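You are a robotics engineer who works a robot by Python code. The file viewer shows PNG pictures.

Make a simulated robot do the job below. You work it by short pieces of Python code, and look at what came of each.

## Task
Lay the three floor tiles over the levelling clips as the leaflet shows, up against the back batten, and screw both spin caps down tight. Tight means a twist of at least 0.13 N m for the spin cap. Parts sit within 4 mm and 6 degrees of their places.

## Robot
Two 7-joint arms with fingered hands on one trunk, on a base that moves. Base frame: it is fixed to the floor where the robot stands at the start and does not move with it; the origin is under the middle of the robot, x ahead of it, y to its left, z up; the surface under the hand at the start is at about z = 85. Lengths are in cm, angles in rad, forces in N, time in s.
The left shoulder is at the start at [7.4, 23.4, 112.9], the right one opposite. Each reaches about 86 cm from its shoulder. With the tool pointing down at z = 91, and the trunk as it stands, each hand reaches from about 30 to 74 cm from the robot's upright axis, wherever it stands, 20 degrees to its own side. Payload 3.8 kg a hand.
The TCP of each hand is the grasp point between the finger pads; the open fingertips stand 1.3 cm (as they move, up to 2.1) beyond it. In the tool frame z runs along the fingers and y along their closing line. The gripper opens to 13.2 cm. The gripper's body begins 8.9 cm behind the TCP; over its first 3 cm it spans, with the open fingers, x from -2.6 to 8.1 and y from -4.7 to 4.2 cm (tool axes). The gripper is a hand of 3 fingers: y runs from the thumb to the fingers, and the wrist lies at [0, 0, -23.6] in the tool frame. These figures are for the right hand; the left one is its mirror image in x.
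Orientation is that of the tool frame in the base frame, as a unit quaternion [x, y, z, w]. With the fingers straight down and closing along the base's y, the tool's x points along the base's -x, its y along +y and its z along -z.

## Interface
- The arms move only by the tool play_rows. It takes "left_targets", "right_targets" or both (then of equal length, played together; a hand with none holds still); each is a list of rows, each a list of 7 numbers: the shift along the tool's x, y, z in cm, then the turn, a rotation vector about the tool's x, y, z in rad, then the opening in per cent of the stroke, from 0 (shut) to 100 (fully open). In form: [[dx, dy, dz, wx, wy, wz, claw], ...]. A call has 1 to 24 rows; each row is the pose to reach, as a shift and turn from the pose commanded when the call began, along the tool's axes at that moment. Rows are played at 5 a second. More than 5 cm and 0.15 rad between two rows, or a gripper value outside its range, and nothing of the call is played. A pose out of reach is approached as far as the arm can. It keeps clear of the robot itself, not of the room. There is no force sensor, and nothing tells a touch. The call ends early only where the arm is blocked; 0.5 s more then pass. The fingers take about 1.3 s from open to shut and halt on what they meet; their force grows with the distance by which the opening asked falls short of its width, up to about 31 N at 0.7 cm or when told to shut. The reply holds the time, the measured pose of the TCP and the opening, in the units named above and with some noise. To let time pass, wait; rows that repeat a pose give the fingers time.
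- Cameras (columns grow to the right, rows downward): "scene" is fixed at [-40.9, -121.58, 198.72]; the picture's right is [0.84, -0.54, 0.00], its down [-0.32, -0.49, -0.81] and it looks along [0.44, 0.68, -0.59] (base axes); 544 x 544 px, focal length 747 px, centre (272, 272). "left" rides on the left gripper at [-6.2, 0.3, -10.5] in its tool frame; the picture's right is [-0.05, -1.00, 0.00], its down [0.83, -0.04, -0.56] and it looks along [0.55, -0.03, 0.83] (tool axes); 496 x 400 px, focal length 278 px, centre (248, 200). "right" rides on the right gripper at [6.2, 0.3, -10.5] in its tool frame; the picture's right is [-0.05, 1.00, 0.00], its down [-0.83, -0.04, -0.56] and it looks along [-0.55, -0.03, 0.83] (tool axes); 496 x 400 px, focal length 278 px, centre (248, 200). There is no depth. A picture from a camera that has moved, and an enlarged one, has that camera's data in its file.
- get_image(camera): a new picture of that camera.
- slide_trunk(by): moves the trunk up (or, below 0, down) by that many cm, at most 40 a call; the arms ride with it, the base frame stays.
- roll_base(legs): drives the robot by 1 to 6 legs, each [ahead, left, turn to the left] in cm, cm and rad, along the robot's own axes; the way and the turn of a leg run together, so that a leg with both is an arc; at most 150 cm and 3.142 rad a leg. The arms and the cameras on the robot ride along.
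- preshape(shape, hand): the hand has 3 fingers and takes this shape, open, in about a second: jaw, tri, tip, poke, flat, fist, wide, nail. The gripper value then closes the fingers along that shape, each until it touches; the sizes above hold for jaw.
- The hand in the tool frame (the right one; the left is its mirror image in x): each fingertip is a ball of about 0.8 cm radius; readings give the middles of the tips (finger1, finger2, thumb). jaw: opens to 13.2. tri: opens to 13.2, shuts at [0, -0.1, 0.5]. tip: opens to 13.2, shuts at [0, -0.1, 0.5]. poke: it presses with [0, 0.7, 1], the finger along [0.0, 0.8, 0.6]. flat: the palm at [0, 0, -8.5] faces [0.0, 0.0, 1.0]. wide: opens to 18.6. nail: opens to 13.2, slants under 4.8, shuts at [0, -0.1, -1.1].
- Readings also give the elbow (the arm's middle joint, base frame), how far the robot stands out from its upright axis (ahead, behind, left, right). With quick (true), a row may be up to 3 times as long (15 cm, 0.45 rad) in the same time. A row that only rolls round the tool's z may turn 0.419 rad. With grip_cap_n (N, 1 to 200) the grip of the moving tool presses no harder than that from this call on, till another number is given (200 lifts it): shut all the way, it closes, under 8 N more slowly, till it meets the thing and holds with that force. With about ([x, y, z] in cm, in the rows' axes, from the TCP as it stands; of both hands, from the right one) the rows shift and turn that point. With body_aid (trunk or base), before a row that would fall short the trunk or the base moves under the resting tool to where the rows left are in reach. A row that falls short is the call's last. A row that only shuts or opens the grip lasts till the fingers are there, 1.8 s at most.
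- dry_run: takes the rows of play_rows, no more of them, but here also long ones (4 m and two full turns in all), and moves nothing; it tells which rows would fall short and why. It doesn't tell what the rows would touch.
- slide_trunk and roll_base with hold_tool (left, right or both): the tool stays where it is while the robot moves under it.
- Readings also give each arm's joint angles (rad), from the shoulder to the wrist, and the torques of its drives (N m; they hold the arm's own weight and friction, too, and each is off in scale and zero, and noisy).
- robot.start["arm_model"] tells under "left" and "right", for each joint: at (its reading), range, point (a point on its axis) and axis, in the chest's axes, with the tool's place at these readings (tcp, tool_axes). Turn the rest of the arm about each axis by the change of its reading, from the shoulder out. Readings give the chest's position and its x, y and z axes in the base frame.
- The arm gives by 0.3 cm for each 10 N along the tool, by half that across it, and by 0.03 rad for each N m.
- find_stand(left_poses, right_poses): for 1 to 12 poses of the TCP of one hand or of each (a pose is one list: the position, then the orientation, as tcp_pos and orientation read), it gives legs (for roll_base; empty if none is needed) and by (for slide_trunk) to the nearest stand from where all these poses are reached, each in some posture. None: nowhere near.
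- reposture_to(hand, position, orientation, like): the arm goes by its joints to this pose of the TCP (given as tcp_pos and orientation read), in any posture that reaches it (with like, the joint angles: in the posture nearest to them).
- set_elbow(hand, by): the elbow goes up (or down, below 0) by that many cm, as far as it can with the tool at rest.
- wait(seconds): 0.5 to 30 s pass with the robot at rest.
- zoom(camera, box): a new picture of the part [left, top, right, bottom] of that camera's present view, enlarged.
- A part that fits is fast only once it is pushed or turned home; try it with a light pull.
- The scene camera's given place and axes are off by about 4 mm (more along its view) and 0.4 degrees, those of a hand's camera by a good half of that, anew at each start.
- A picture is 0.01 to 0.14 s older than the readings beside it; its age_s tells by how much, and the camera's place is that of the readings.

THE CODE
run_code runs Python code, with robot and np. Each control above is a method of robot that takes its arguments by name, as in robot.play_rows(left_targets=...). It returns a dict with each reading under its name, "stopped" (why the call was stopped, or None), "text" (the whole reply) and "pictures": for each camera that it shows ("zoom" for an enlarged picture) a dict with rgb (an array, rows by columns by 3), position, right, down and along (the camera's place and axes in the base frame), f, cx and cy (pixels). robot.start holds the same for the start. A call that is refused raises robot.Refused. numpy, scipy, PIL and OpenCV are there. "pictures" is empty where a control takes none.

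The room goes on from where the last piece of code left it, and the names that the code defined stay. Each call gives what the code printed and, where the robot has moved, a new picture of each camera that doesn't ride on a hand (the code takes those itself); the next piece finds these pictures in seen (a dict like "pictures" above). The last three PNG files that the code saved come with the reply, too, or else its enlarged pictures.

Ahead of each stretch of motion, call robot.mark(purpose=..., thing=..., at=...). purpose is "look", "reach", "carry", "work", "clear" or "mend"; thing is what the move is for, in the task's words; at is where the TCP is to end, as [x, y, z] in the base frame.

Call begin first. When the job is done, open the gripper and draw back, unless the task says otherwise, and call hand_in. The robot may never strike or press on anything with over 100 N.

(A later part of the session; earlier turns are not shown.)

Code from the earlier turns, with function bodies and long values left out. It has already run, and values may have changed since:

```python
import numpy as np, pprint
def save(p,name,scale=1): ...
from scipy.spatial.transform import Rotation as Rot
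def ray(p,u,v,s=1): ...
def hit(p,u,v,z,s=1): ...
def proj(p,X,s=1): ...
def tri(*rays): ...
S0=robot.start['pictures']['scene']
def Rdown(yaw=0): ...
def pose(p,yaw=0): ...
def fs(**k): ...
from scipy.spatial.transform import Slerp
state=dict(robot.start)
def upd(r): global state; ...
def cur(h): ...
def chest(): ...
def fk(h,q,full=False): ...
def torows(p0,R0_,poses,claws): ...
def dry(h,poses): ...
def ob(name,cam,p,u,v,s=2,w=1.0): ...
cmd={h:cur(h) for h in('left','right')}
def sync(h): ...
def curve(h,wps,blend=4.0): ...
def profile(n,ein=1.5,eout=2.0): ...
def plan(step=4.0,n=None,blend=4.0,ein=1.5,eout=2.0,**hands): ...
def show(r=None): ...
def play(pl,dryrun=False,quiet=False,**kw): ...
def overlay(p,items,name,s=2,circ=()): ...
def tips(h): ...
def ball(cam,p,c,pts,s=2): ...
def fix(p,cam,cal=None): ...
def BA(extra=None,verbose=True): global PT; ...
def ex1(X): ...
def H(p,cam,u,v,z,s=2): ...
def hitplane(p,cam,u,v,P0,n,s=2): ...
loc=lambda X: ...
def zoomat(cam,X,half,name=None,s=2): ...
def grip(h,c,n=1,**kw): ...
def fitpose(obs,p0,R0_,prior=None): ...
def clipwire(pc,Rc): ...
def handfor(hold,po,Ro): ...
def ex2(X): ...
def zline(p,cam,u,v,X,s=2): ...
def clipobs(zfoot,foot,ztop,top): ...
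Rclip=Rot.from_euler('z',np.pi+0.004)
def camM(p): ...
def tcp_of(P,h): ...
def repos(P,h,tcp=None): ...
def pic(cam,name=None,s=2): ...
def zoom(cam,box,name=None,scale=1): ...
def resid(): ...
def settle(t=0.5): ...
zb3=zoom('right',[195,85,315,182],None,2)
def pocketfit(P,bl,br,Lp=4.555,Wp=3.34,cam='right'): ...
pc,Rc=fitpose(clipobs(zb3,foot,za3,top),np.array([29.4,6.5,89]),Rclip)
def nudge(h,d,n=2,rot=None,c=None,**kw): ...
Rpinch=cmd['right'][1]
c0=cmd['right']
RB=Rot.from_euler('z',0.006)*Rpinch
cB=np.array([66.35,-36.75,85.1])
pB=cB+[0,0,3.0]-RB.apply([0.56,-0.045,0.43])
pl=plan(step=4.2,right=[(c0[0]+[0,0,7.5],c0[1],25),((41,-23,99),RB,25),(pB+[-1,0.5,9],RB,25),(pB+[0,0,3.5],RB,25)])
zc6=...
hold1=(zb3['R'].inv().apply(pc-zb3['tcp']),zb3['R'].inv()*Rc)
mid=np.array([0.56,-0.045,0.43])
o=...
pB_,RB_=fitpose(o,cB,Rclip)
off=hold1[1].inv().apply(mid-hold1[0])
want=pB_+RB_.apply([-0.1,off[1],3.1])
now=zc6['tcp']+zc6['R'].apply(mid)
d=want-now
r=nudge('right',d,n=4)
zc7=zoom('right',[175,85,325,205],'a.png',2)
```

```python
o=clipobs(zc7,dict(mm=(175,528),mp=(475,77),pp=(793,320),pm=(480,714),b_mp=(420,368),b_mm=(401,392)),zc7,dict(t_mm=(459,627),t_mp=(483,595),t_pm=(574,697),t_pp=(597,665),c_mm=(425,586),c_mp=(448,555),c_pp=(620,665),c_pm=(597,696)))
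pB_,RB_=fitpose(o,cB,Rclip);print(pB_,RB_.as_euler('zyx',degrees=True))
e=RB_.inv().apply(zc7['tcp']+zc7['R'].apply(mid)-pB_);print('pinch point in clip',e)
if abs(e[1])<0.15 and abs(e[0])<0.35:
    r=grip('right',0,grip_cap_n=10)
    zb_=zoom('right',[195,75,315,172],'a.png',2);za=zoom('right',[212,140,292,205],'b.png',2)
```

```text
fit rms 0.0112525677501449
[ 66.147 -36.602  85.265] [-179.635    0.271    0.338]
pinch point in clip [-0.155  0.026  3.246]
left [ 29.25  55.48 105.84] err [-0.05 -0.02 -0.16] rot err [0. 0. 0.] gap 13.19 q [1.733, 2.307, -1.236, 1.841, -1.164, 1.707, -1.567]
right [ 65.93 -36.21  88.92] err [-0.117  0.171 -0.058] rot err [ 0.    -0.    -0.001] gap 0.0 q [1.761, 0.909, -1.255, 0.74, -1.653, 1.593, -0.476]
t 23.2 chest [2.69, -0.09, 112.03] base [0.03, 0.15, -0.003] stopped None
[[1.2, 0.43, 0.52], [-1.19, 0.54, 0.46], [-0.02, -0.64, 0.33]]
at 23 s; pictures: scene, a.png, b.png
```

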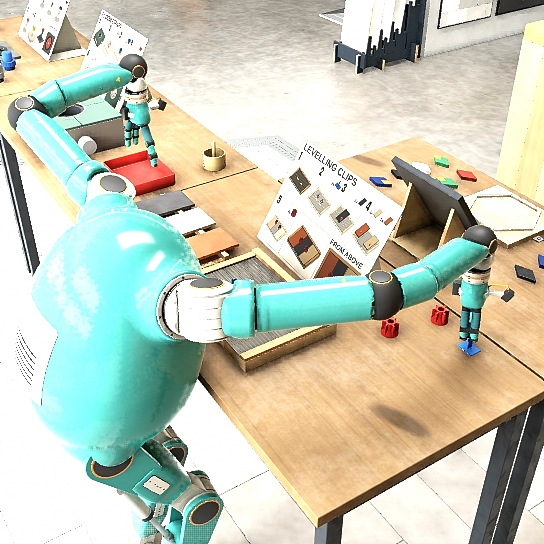

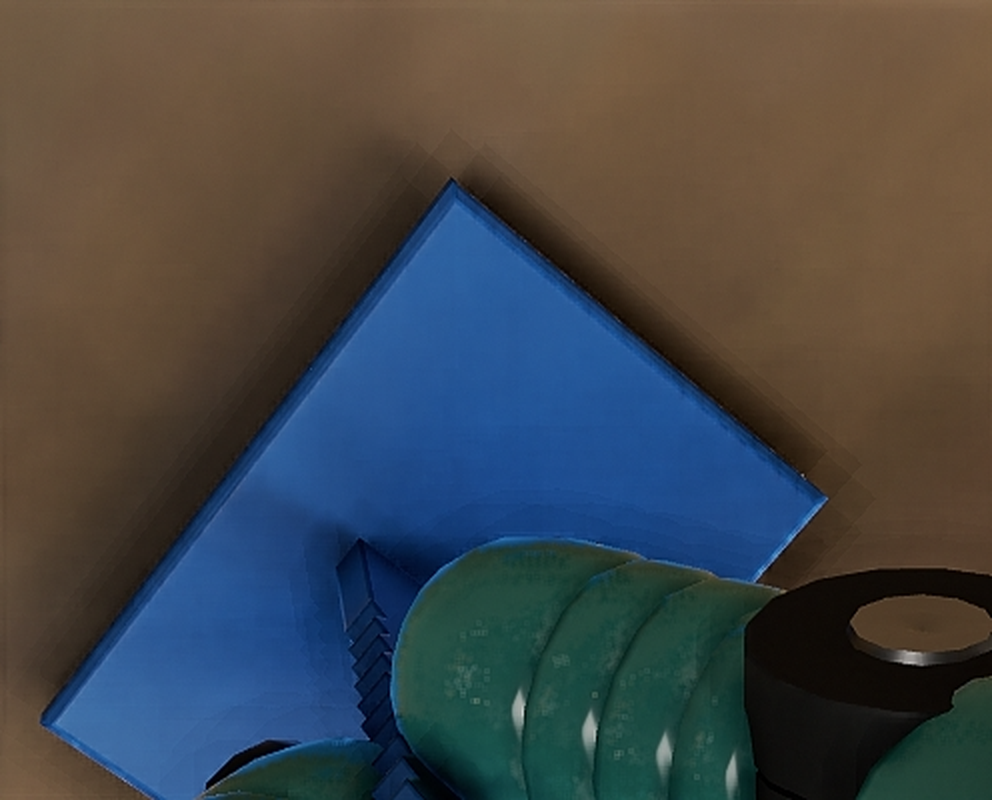

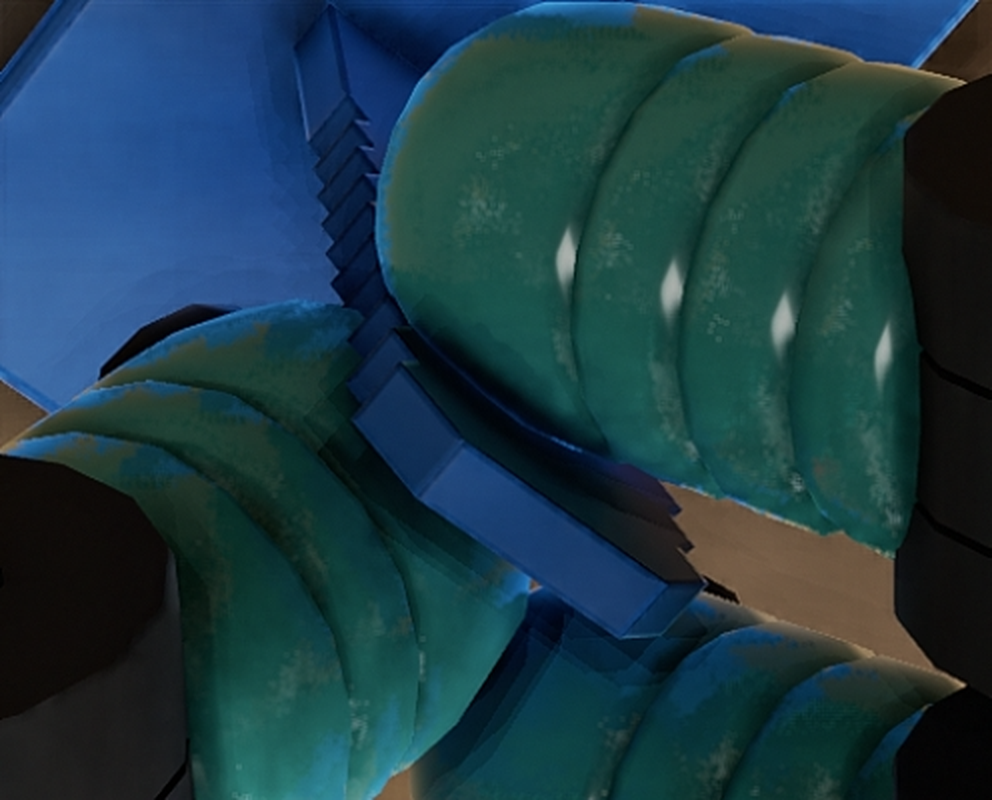

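```python
o=clipobs(zb_,dict(mm=(40,721),mp=(452,177),pp=(829,497),b_mp=(360,538),b_mm=(336,565)),za,dict(t_mm=(417,497),t_mp=(464,441),t_pm=(620,640),t_pp=(667,585),c_mm=(353,420),c_mp=(401,363),c_pp=(706,583),c_pm=(660,637)))
pc,Rc=fitpose(o,cB,Rclip);print(pc,Rc.as_euler('zyx',degrees=True))
hold=(zb_['R'].inv().apply(pc-zb_['tcp']),zb_['R'].inv()*Rc);print(hold[0])
pt,Rt=handfor(hold,[29.45,-3.75,90.0],Rclip);print(pt,(Rt*Rdown().inv()).as_euler('zyx',degrees=True))
c0=cmd['right']
pl=plan(step=4.2,right=[(c0[0]+[-0.5,0,9],c0[1],0),((42,-24,99.5),Rt,0),(pt+[0.5,-0.5,5],Rt,0),(pt,Rt,0)])
r=play(pl,dryrun=True)
if r['text'].startswith('every'):
    robot.mark(purpose='carry',thing='levelling clip',at=[float(x) for x in pt-[0,0,1.6]])
    r=play(pl);print(state['right_fingertips'])
    R4=pic('right','r.png')
    zb_=zoom('right',[190,75,315,176],'a.png',2);za=zoom('right',[212,140,292,205],'b.png',2)
```

```text
fit rms 0.010053032276584816
[ 66.179 -36.607  85.37 ] [177.161  -0.748   0.188]
[ 0.202 -0.212  3.569]
[29.226 -3.353 93.552] [132.875   1.11   -6.324]
17 rows; every row is in reach
right fingertips at the last pose, as now bent (base frame): [[29.7, -4.5, 93.1], [28.1, -2.8, 93.0], [29.7, -2.9, 93.1]]
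left [ 29.25  55.5  105.85] err [-0.05  0.   -0.15] rot err [0. 0. 0.] gap 13.19 q [1.738, 2.313, -1.222, 1.838, -1.161, 1.717, -1.571]
right [29.15 -3.02 93.32] err [-0.076  0.333 -0.232] rot err [ 0.002 -0.003 -0.003] gap 0.0 q [2.028, 0.707, -1.281, 2.25, -1.349, 1.604, 1.241]
t 27.0 chest [2.81, 0.04, 111.51] base [0.03, 0.15, -0.003] stopped None
[[1.2, 0.43, 0.52], [-1.31, 0.28, 0.31], [0.02, -0.46, 0.23]]
at 27 s; pictures: scene, r.png, a.png, b.png
```

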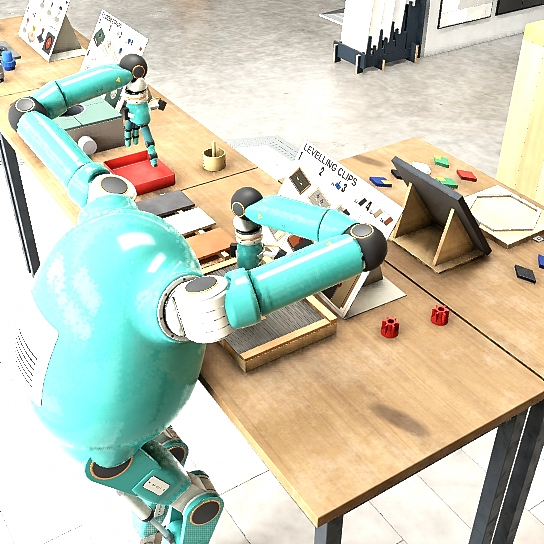

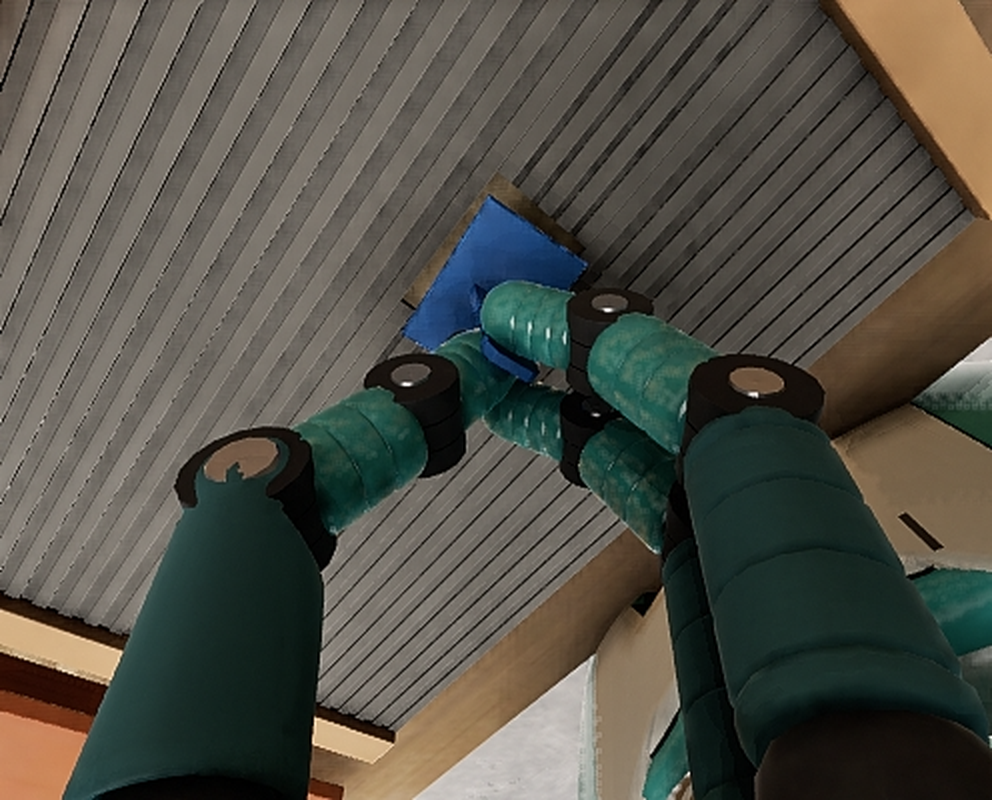

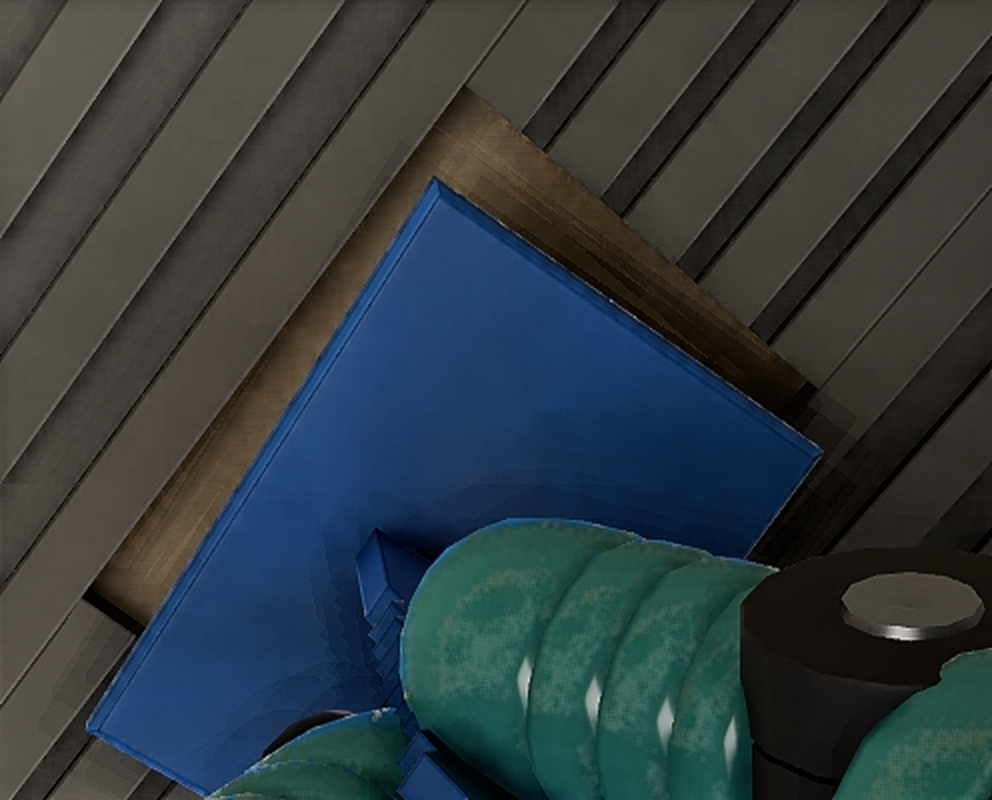

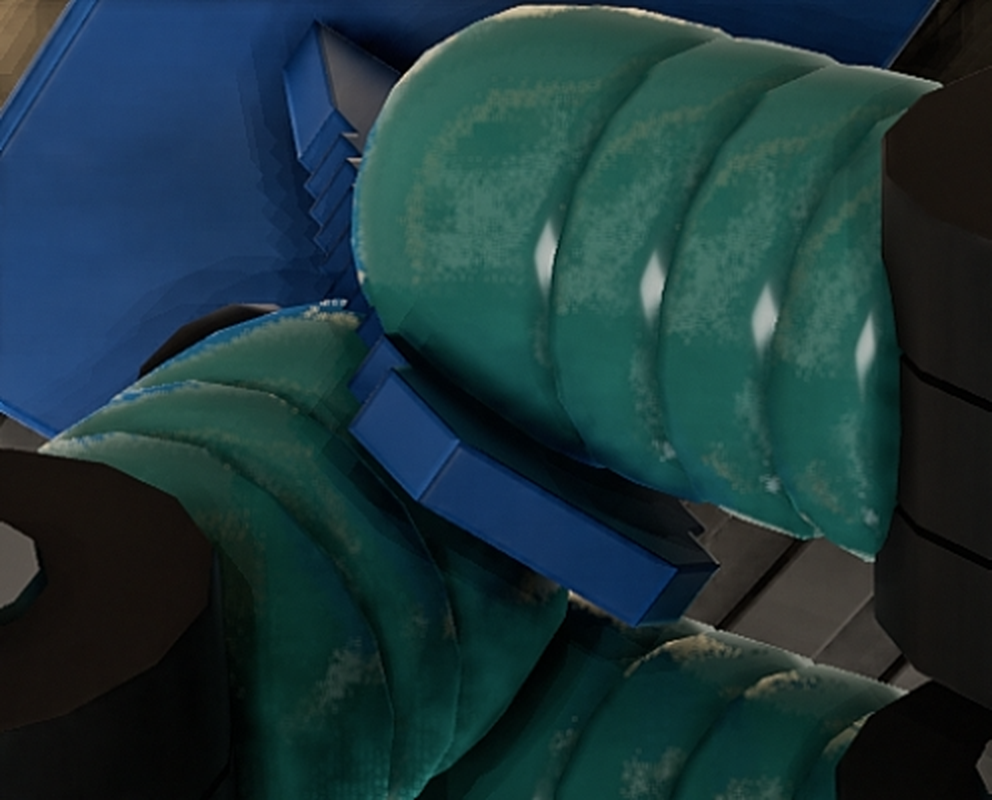

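```python
o=clipobs(zb_,dict(mm=(86,728),mp=(434,176),pp=(824,453),b_mp=(378,529),b_mm=(356,560)),za,dict(t_mm=(417,501),t_mp=(459,440),t_pm=(635,627),t_pp=(677,566),c_mm=(349,430),c_mp=(393,369),c_pp=(720,564),c_pm=(679,623)))
pc,Rc=fitpose(o,np.array([29.4,-3.7,90]),Rclip);print(pc,Rc.as_euler('zyx',degrees=True))
pk,yk=pocketfit(zb_,(82,596),(467,86));print(pk,np.degrees(yk),pk-pc, 'width',np.linalg.norm(H(zb_,'right',467,86,pk[2])-H(zb_,'right',819,389,pk[2])))
zt1=zoom('right',[390,0,496,130],'c.png',2);zp2r=zb_
def place_rel(h,pc,Rc,pgoal,Rgoal,P):
    """commanded pose that takes the held thing from (pc,Rc) to the goal, all as seen in picture P"""
    dR=Rgoal*Rc.inv();tcp=np.array(pgoal)+dR.apply(P['tcp']-pc)
    return cmd[h][0]+(tcp-P['tcp']),dR*cmd[h][1]
pt,Rt=place_rel('right',pc,Rc,pk+[0,-0.03,0.35],Rclip,zb_);print(pt-cmd['right'][0])
r=play(plan(n=4,right=[(pt,Rt,0)]));print(state['right_fingertips'])
zb_=zoom('right',[190,75,315,176],'a.png',2);za=zoom('right',[212,140,292,205],'b.png',2)
```

```text
fit rms 0.008564059482760341
[29.371 -3.357 89.791] [-175.272    0.115    1.297]
[29.487 -3.629 88.523] -0.07446067394457102 [ 0.115 -0.272 -1.268] width 3.3373027874509407
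[ 0.142 -0.205 -0.927]
left [ 29.25  55.48 105.85] err [-0.05 -0.02 -0.15] rot err [0. 0. 0.] gap 13.19 q [1.738, 2.313, -1.222, 1.838, -1.161, 1.717, -1.569]
right [29.49 -3.43 92.62] err [ 0.122  0.128 -0.005] rot err [ 0.003  0.001 -0.003] gap 0.0 q [2.019, 0.705, -1.306, 2.238, -1.356, 1.604, 1.304]
t 28.1 chest [2.81, 0.03, 111.51] base [0.03, 0.15, -0.003] stopped None
[[1.2, 0.43, 0.52], [-1.31, 0.28, 0.31], [0.02, -0.46, 0.23]]
at 28 s; pictures: scene, c.png, a.png, b.png
```

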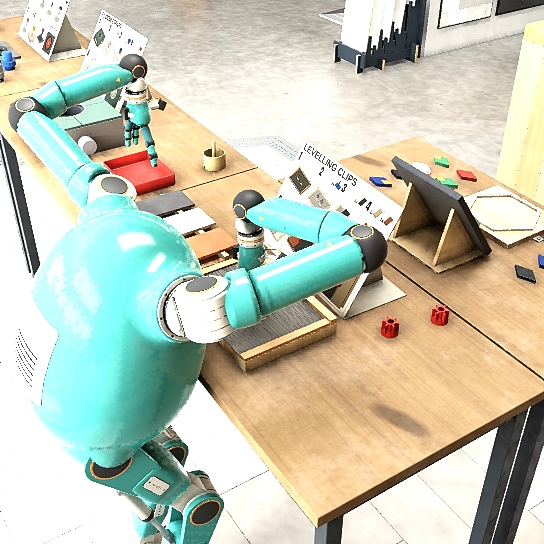

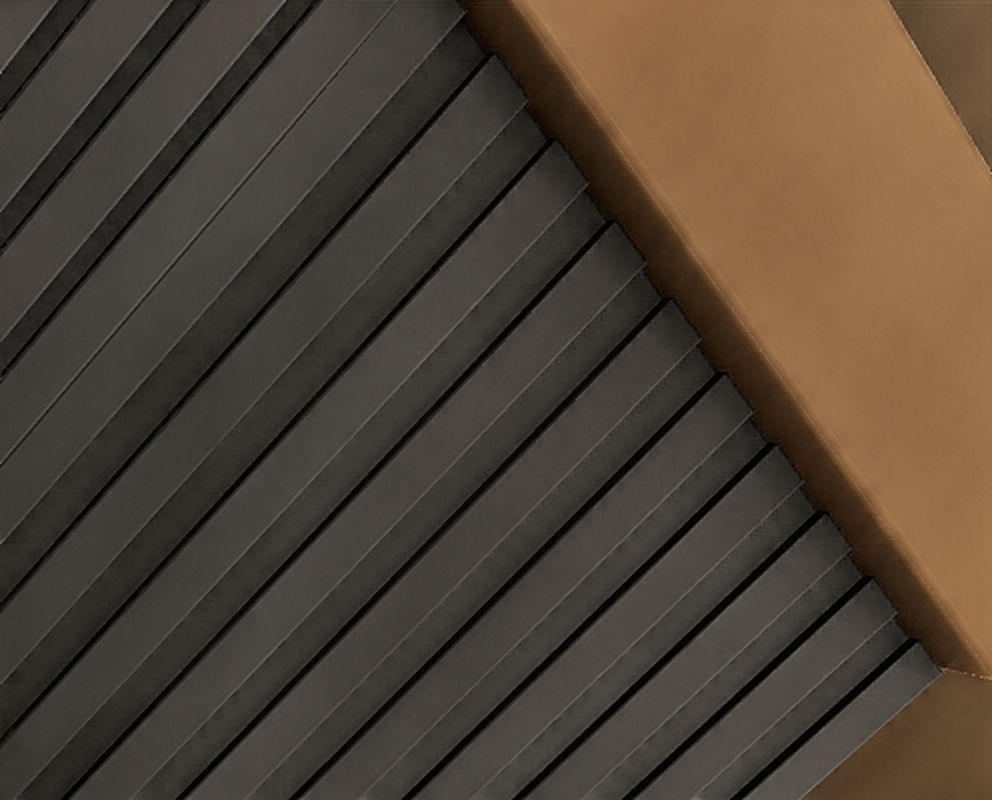

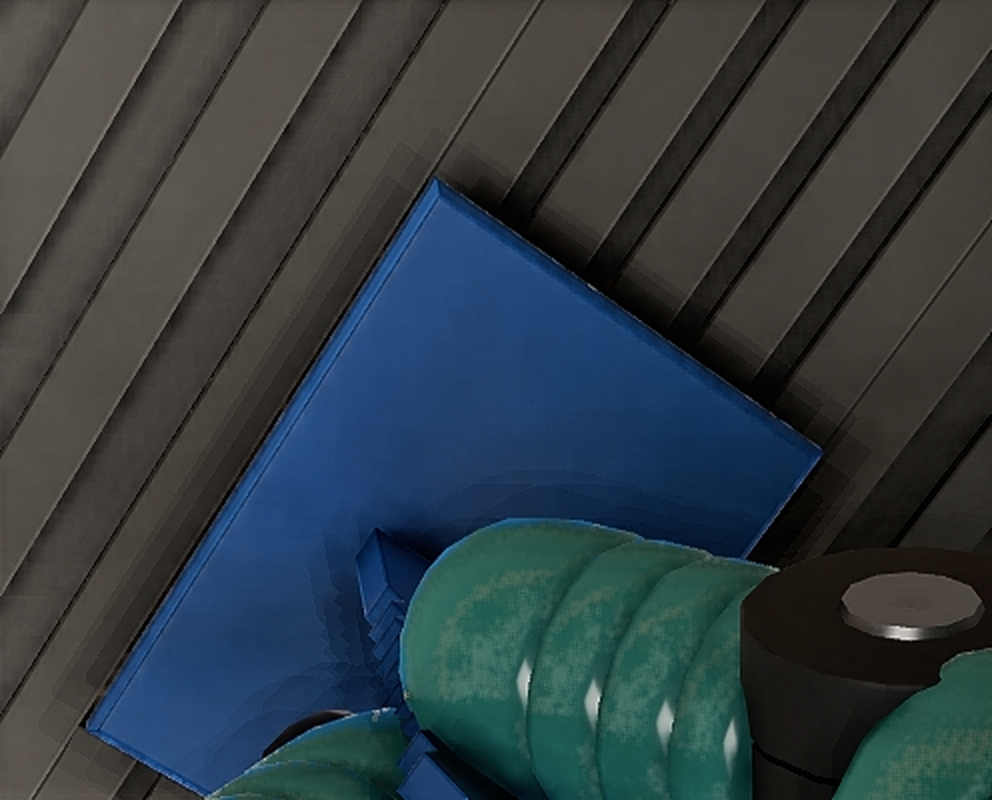

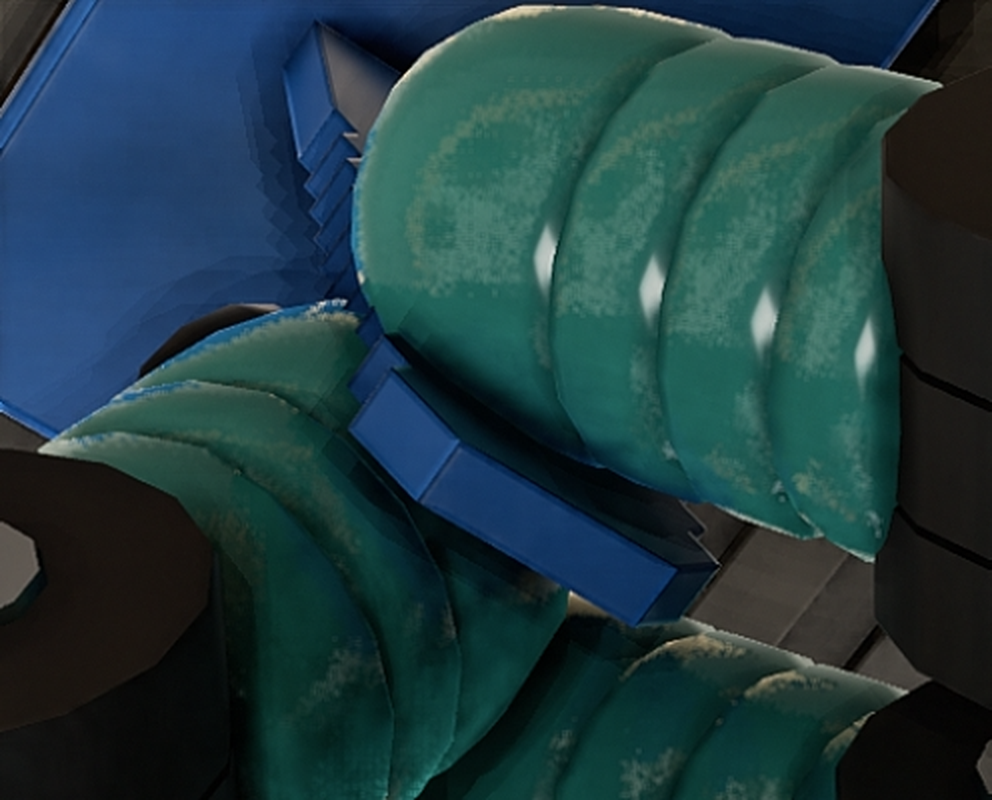

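```python
o=clipobs(zb_,dict(mm=(86,728),mp=(434,176),pp=(824,453),b_mp=(378,529),b_mm=(356,560)),za,dict(t_mm=(417,501),t_mp=(459,440),t_pm=(635,627),t_pp=(677,566),c_mm=(349,430),c_mp=(393,369),c_pp=(720,564),c_pm=(679,623)))
pc,Rc=fitpose(o,np.array([29.4,-3.7,89]),Rclip);print(pc,Rc.as_euler('zyx',degrees=True))
for z_ in (88.5,88.7,88.9):
    print(z_,[H(zb_,'right',*q,z_)[:2] for q in[(540,0),(437,167),(72,735),(22,800),(992,220),(830,443)]])
zq1=zoom('right',[225,80,275,120],'a.png',2);zq2=zoom('right',[183,147,233,187],'b.png',2)
print('batten foot',H(zt1,'right',943,669,88.523),H(zt1,'right',495,53,88.523),H(zt1,'right',725,372,88.523))
zt2=zoom('right',[390,0,496,130],'c.png',2)
```

```text
fit rms 0.008564059482761129
[29.676 -3.864 89.1  ] [-179.782    0.149   -0.012]
88.5 [array([31.239, -7.283]), array([31.218, -6.074]), array([31.23 , -1.302]), array([31.282, -0.655]), array([27.852, -7.917]), array([27.826, -6.104])]
88.7 [array([31.269, -7.281]), array([31.249, -6.087]), array([31.26 , -1.378]), array([31.312, -0.739]), array([27.926, -7.907]), array([27.901, -6.116])]
88.9 [array([31.299, -7.278]), array([31.279, -6.101]), array([31.29 , -1.453]), array([31.341, -0.823]), array([28.   , -7.896]), array([27.975, -6.129])]
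batten foot [ 19.102 -13.905  88.523] [ 26.94  -13.854  88.523] [ 23.264 -13.866  88.523]
at 28 s; pictures: a.png, b.png, c.png
```

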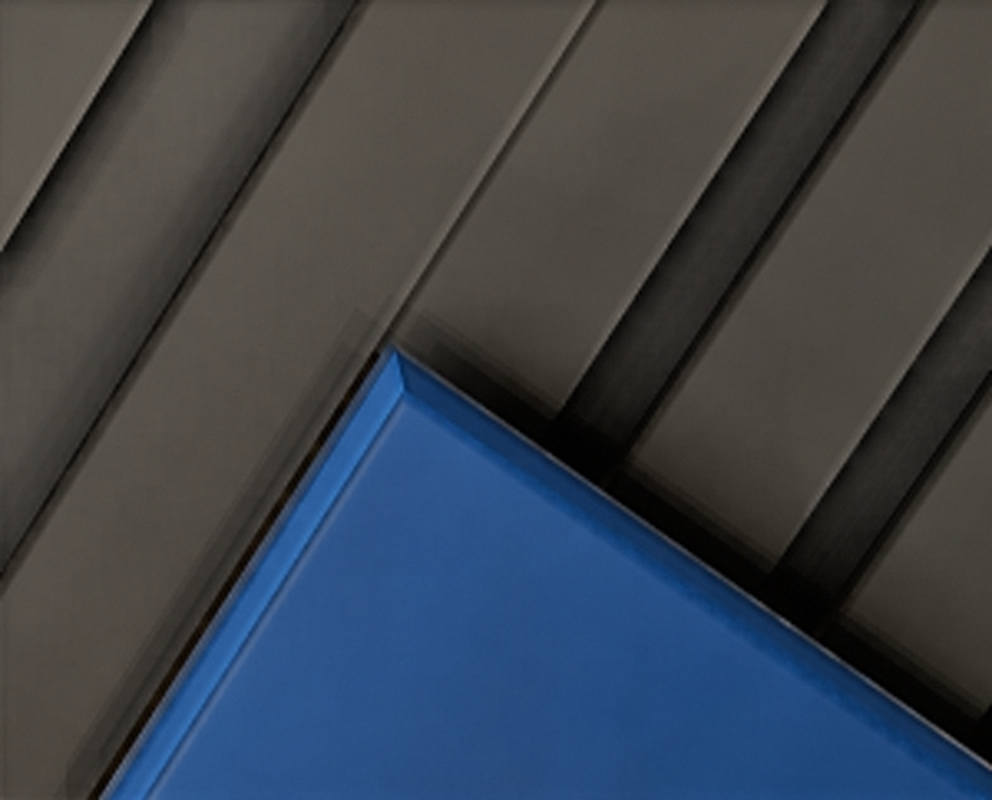

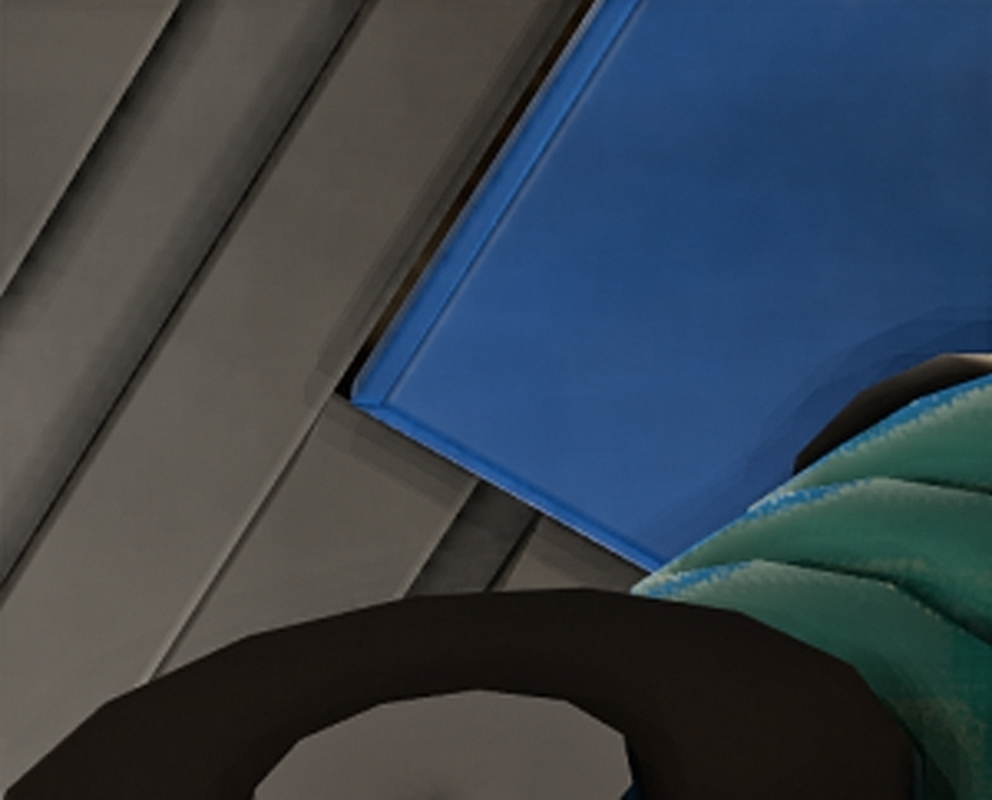

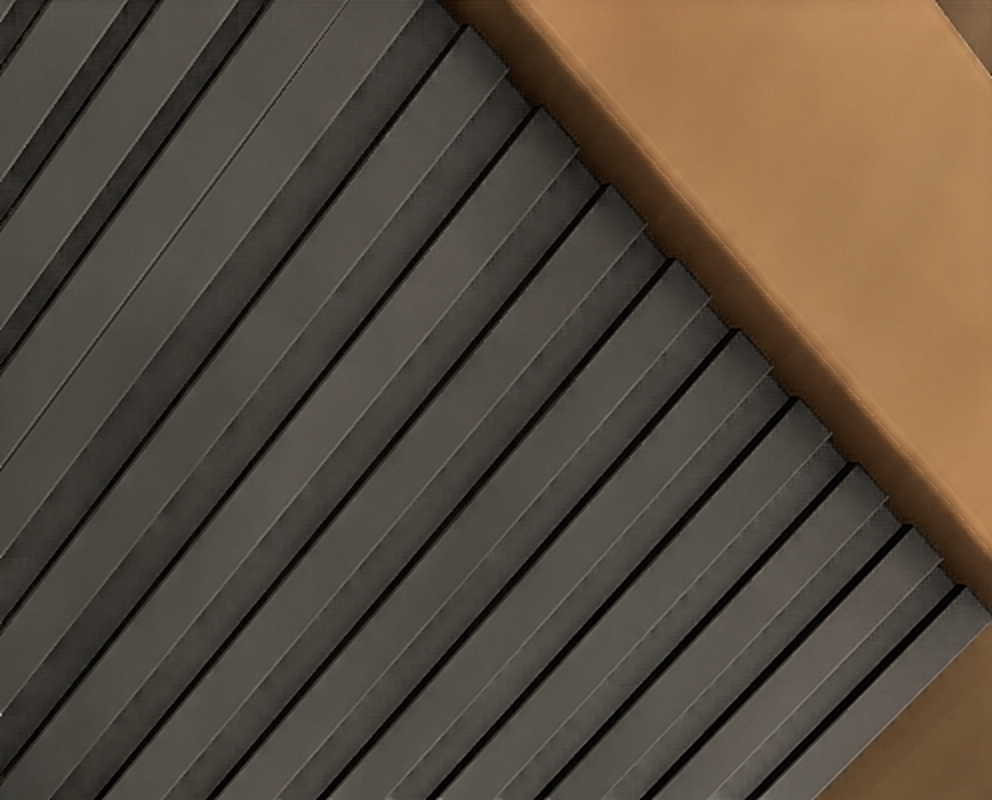

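```python
bl=H(zq2,'right',335,392,88.73);print(bl,bl+[-1.67,-2.278,0]-pc,[H(zt2,'right',*q,88.73) for q in[(468,25),(739,328),(965,585)]])
c0=cmd['right']
r=play({'right':[(c0[0]+[-0.06,0.05,-0.2],c0[1],0),(c0[0]+[-0.07,0.05,-0.45],c0[1],0),(c0[0]+[-0.07,0.05,-0.65],c0[1],0)]});print(state['right_fingertips'])
zb_=zoom('right',[190,75,315,176],'a.png',2);za=zoom('right',[212,140,292,205],'b.png',2)
```

```text
[31.257 -1.482 88.73 ] [-0.088  0.105 -0.37 ] [array([ 27.043, -13.859,  88.73 ]), array([ 23.391, -13.878,  88.73 ]), array([ 19.737, -13.876,  88.73 ])]
left [ 29.24  55.5  105.84] err [-0.06  0.   -0.16] rot err [0. 0. 0.] gap 13.19 q [1.738, 2.313, -1.222, 1.838, -1.161, 1.717, -1.569]
right [29.19 -3.45 91.99] err [-0.108  0.058  0.015] rot err [ 0.003  0.001 -0.003] gap 0.0 q [2.009, 0.698, -1.316, 2.244, -1.374, 1.597, 1.314]
t 29.0 chest [2.8, 0.04, 111.51] base [0.03, 0.15, -0.003] stopped None
[[1.21, 0.4, 0.39], [-1.31, 0.28, 0.31], [0.02, -0.46, 0.23]]
at 29 s; pictures: scene, a.png, b.png
```

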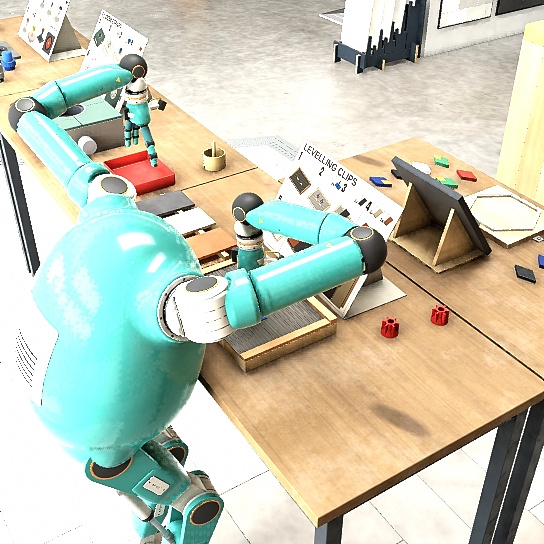

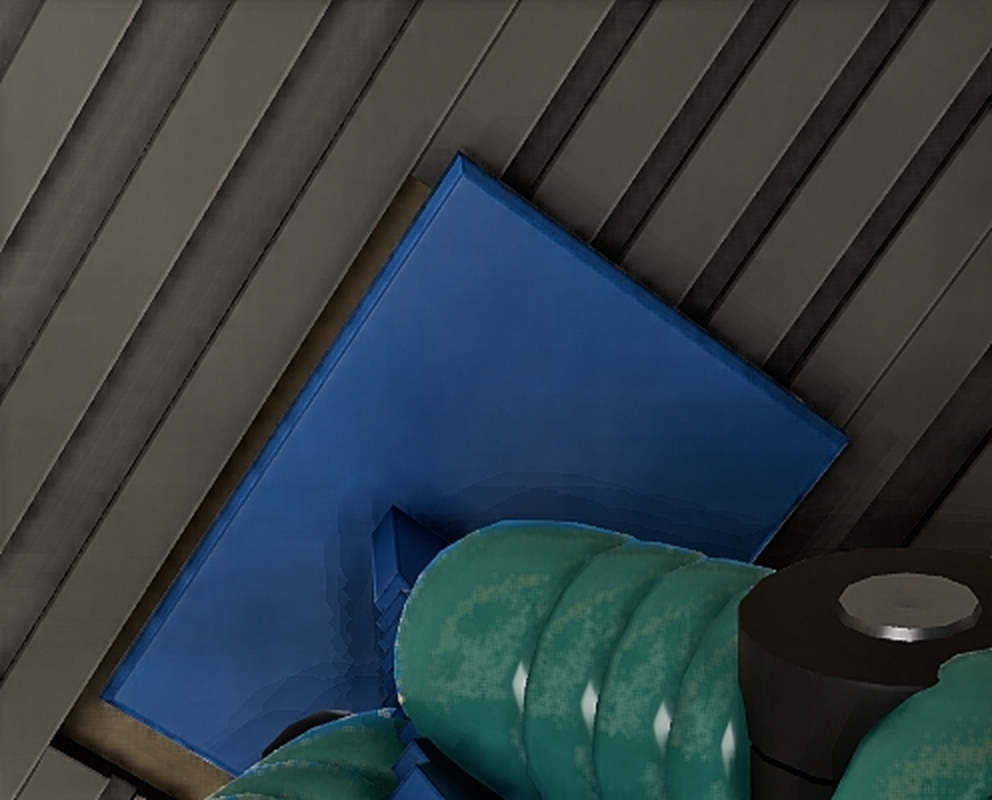

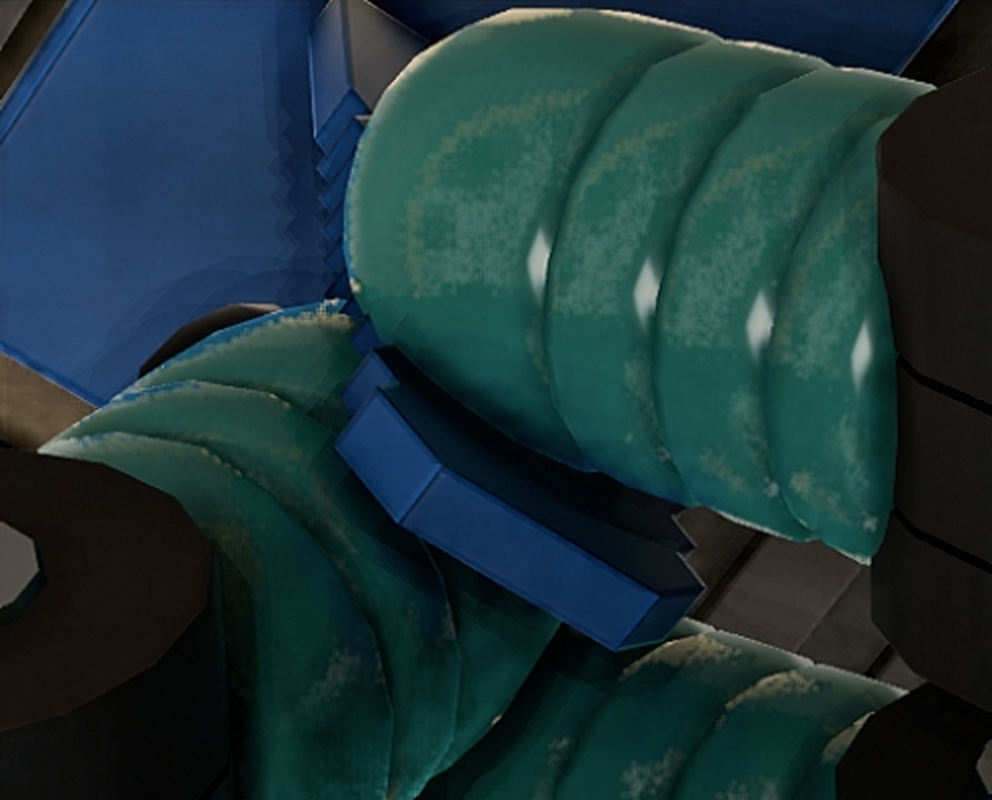

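```python
o=clipobs(zb_,dict(mm=(100,697),mp=(459,150),pp=(849,442),b_mp=(394,505),b_mm=(372,535)),za,dict(t_mm=(399,524),t_mp=(441,464),t_pm=(616,652),t_pp=(658,592),c_mm=(334,447),c_mp=(378,386),c_pp=(707,586),c_pm=(664,643)))
pc,Rc=fitpose(o,np.array([29.4,-3.7,89]),Rclip);print(pc,Rc.as_euler('zyx',degrees=True))
pk,yk=pocketfit(zb_,(50,743),(412,174));print(pk,np.degrees(yk),pk-pc)
print(pc+Rc.apply([[-1.6,-2.2,0],[-1.6,2.2,0],[1.6,2.2,0],[1.6,-2.2,0]]))
print(state['right_joint torques'])
```

```text
fit rms 0.010116336030763801
[29.383 -4.086 88.534] [179.684   0.37   -3.684]
[29.466 -3.734 88.609] 0.10311408269431548 [0.083 0.351 0.075]
[[30.995 -1.9   88.383]
 [30.97  -6.29  88.666]
 [27.771 -6.271 88.685]
 [27.795 -1.881 88.402]]
[11.83, 3.75, 4.87, -1.17, 0.13, 0.12, 0.09]
at 29 s; pictures: none, as the robot has not moved
```

```python
robot.mark(purpose='mend',thing='levelling clip',at=[29.3,-3.4,91.8])
pt,Rt=place_rel('right',pc,Rc,pk+[0,0.0,0.06],Rclip,zb_);print(pt-cmd['right'][0])
c0=cmd['right'];sl=Slerp([0,1],Rot.concatenate([c0[1],Rt]))
r=play({'right':[(c0[0]+(pt-c0[0])*[0.3,0.3,0.8],sl([0.3])[0],0),(c0[0]+(pt-c0[0])*[0.75,0.75,1],sl([0.75])[0],0),(pt,Rt,0)]});print(state['right_fingertips'])
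zb_=zoom('right',[190,75,315,176],'a.png',2);za=zoom('right',[212,140,292,205],'b.png',2)
```

```text
[0.057 0.126 0.167]
left [ 29.24  55.48 105.85] err [-0.06 -0.02 -0.15] rot err [0. 0. 0.] gap 13.19 q [1.738, 2.313, -1.222, 1.838, -1.161, 1.717, -1.571]
right [29.3  -3.41 91.97] err [-0.055 -0.028 -0.172] rot err [-0.004 -0.002 -0.006] gap 0.0 q [1.99, 0.737, -1.295, 2.281, -1.401, 1.566, 1.304]
t 29.9 chest [2.8, 0.03, 111.51] base [0.03, 0.15, -0.003] stopped None
[[1.22, 0.52, 0.4], [-1.31, 0.28, 0.31], [0.02, -0.46, 0.23]]
at 30 s; pictures: scene, a.png, b.png
```

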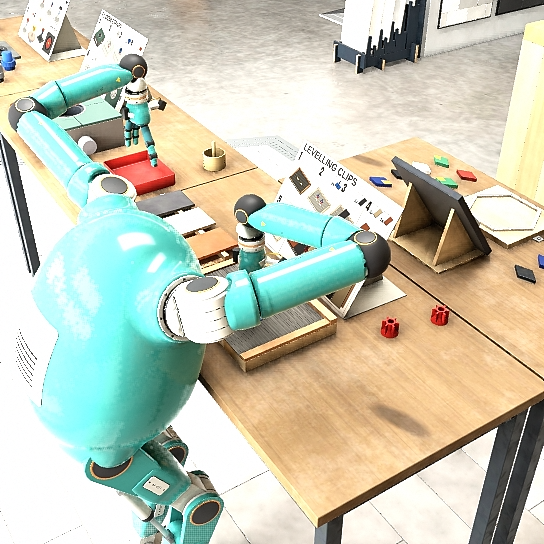

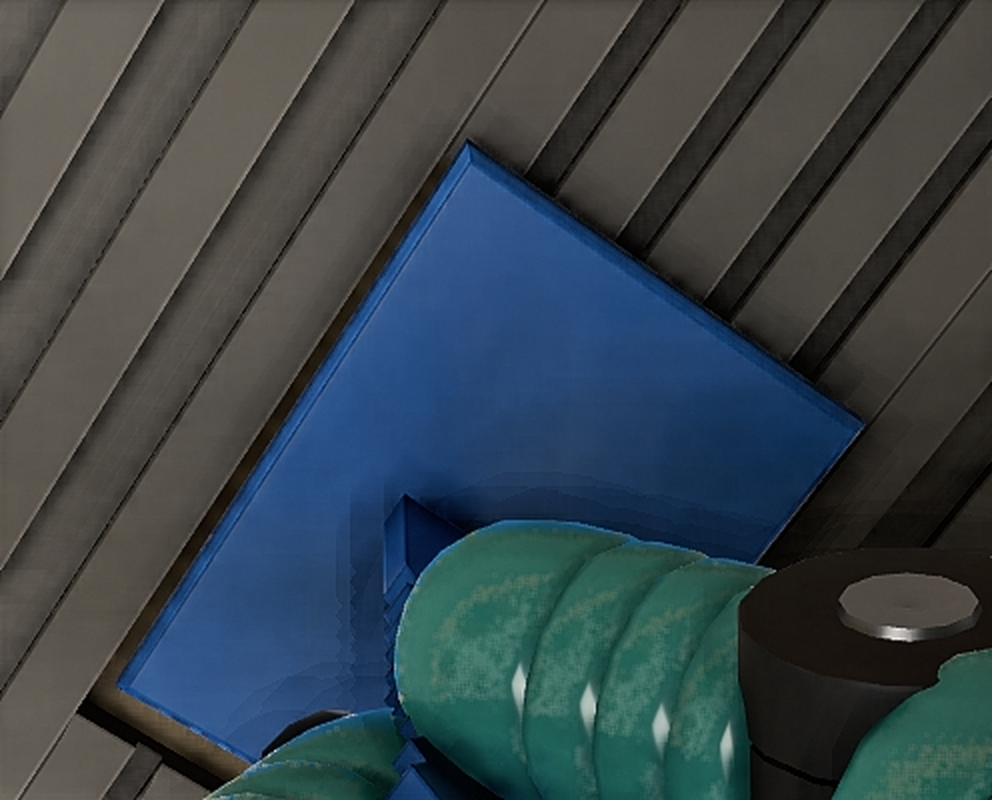

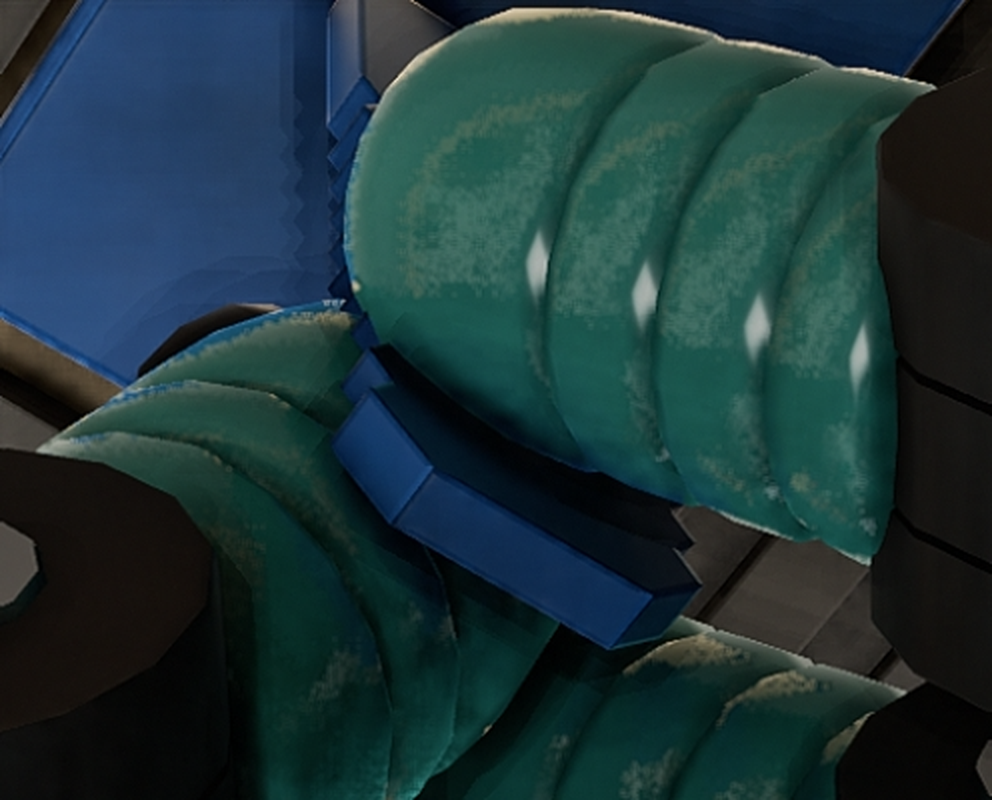

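```python
o=clipobs(zb_,dict(mm=(116,685),mp=(468,138),pp=(866,426),b_mp=(406,493),b_mm=(384,523)),za,dict(t_mm=(392,527),t_mp=(433,466),t_pm=(611,651),t_pp=(652,591),c_mm=(329,449),c_mp=(371,389),c_pp=(701,585),c_pm=(659,643)))
pc,Rc=fitpose(o,np.array([29.4,-3.7,89]),Rclip);print(pc,Rc.as_euler('zyx',degrees=True))
for z_ in (88.5,88.6,88.7):
    print(z_,[H(zb_,'right',*q,z_)[:2] for q in[(545,0),(460,130),(76,711),(992,268),(872,415)]])
print(pc+Rc.apply([[-1.6,-2.2,0],[-1.6,2.2,0],[1.6,2.2,0],[1.6,-2.2,0]]))
print(state['right_joint torques'],zb_['raw']-zb_['position'])
```

```text
fit rms 0.010245878834058284
[29.502 -3.98  88.473] [-179.02     0.288   -2.495]
88.5 [array([31.213, -7.059]), array([31.207, -6.156]), array([31.2  , -1.434]), array([27.862, -7.443]), array([27.88, -6.26])]
88.6 [array([31.228, -7.063]), array([31.222, -6.166]), array([31.215, -1.477]), array([27.899, -7.444]), array([27.917, -6.27 ])]
88.7 [array([31.242, -7.068]), array([31.236, -6.177]), array([31.229, -1.52 ]), array([27.936, -7.446]), array([27.955, -6.28 ])]
[[31.064 -1.756 88.368]
 [31.139 -6.151 88.559]
 [27.94  -6.205 88.578]
 [27.865 -1.81  88.387]]
[12.21, 3.7, 5.25, -1.33, -0.05, -0.01, 0.12] [ 0.002 -0.028  0.075]
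at 30 s; pictures: none, as the robot has not moved
```

```python
c0=cmd['right'];Rt=Rot.from_euler('z',-0.014)*c0[1]
r=play({'right':[(c0[0]+[0,0.03,0.14],c0[1],0),(c0[0]+[0.02,0.16,0.16],Rt,0),(c0[0]+[0.03,0.27,0.12],Rt,0)]});print(state['right_fingertips'])
zb_=zoom('right',[190,75,315,176],'a.png',2);za=zoom('right',[212,140,292,205],'b.png',2)
```

```text
left [ 29.25  55.47 105.85] err [-0.05 -0.03 -0.15] rot err [0. 0. 0.] gap 13.19 q [1.738, 2.313, -1.222, 1.838, -1.161, 1.717, -1.569]
right [29.37 -3.05 92.12] err [-0.015  0.062 -0.142] rot err [ 0.006 -0.001 -0.003] gap 0.0 q [1.988, 0.737, -1.29, 2.274, -1.4, 1.56, 1.306]
t 30.7 chest [2.81, 0.02, 111.51] base [0.03, 0.15, -0.003] stopped None
[[1.22, 0.52, 0.4], [-1.31, 0.28, 0.31], [0.02, -0.46, 0.23]]
at 31 s; pictures: scene, a.png, b.png
```

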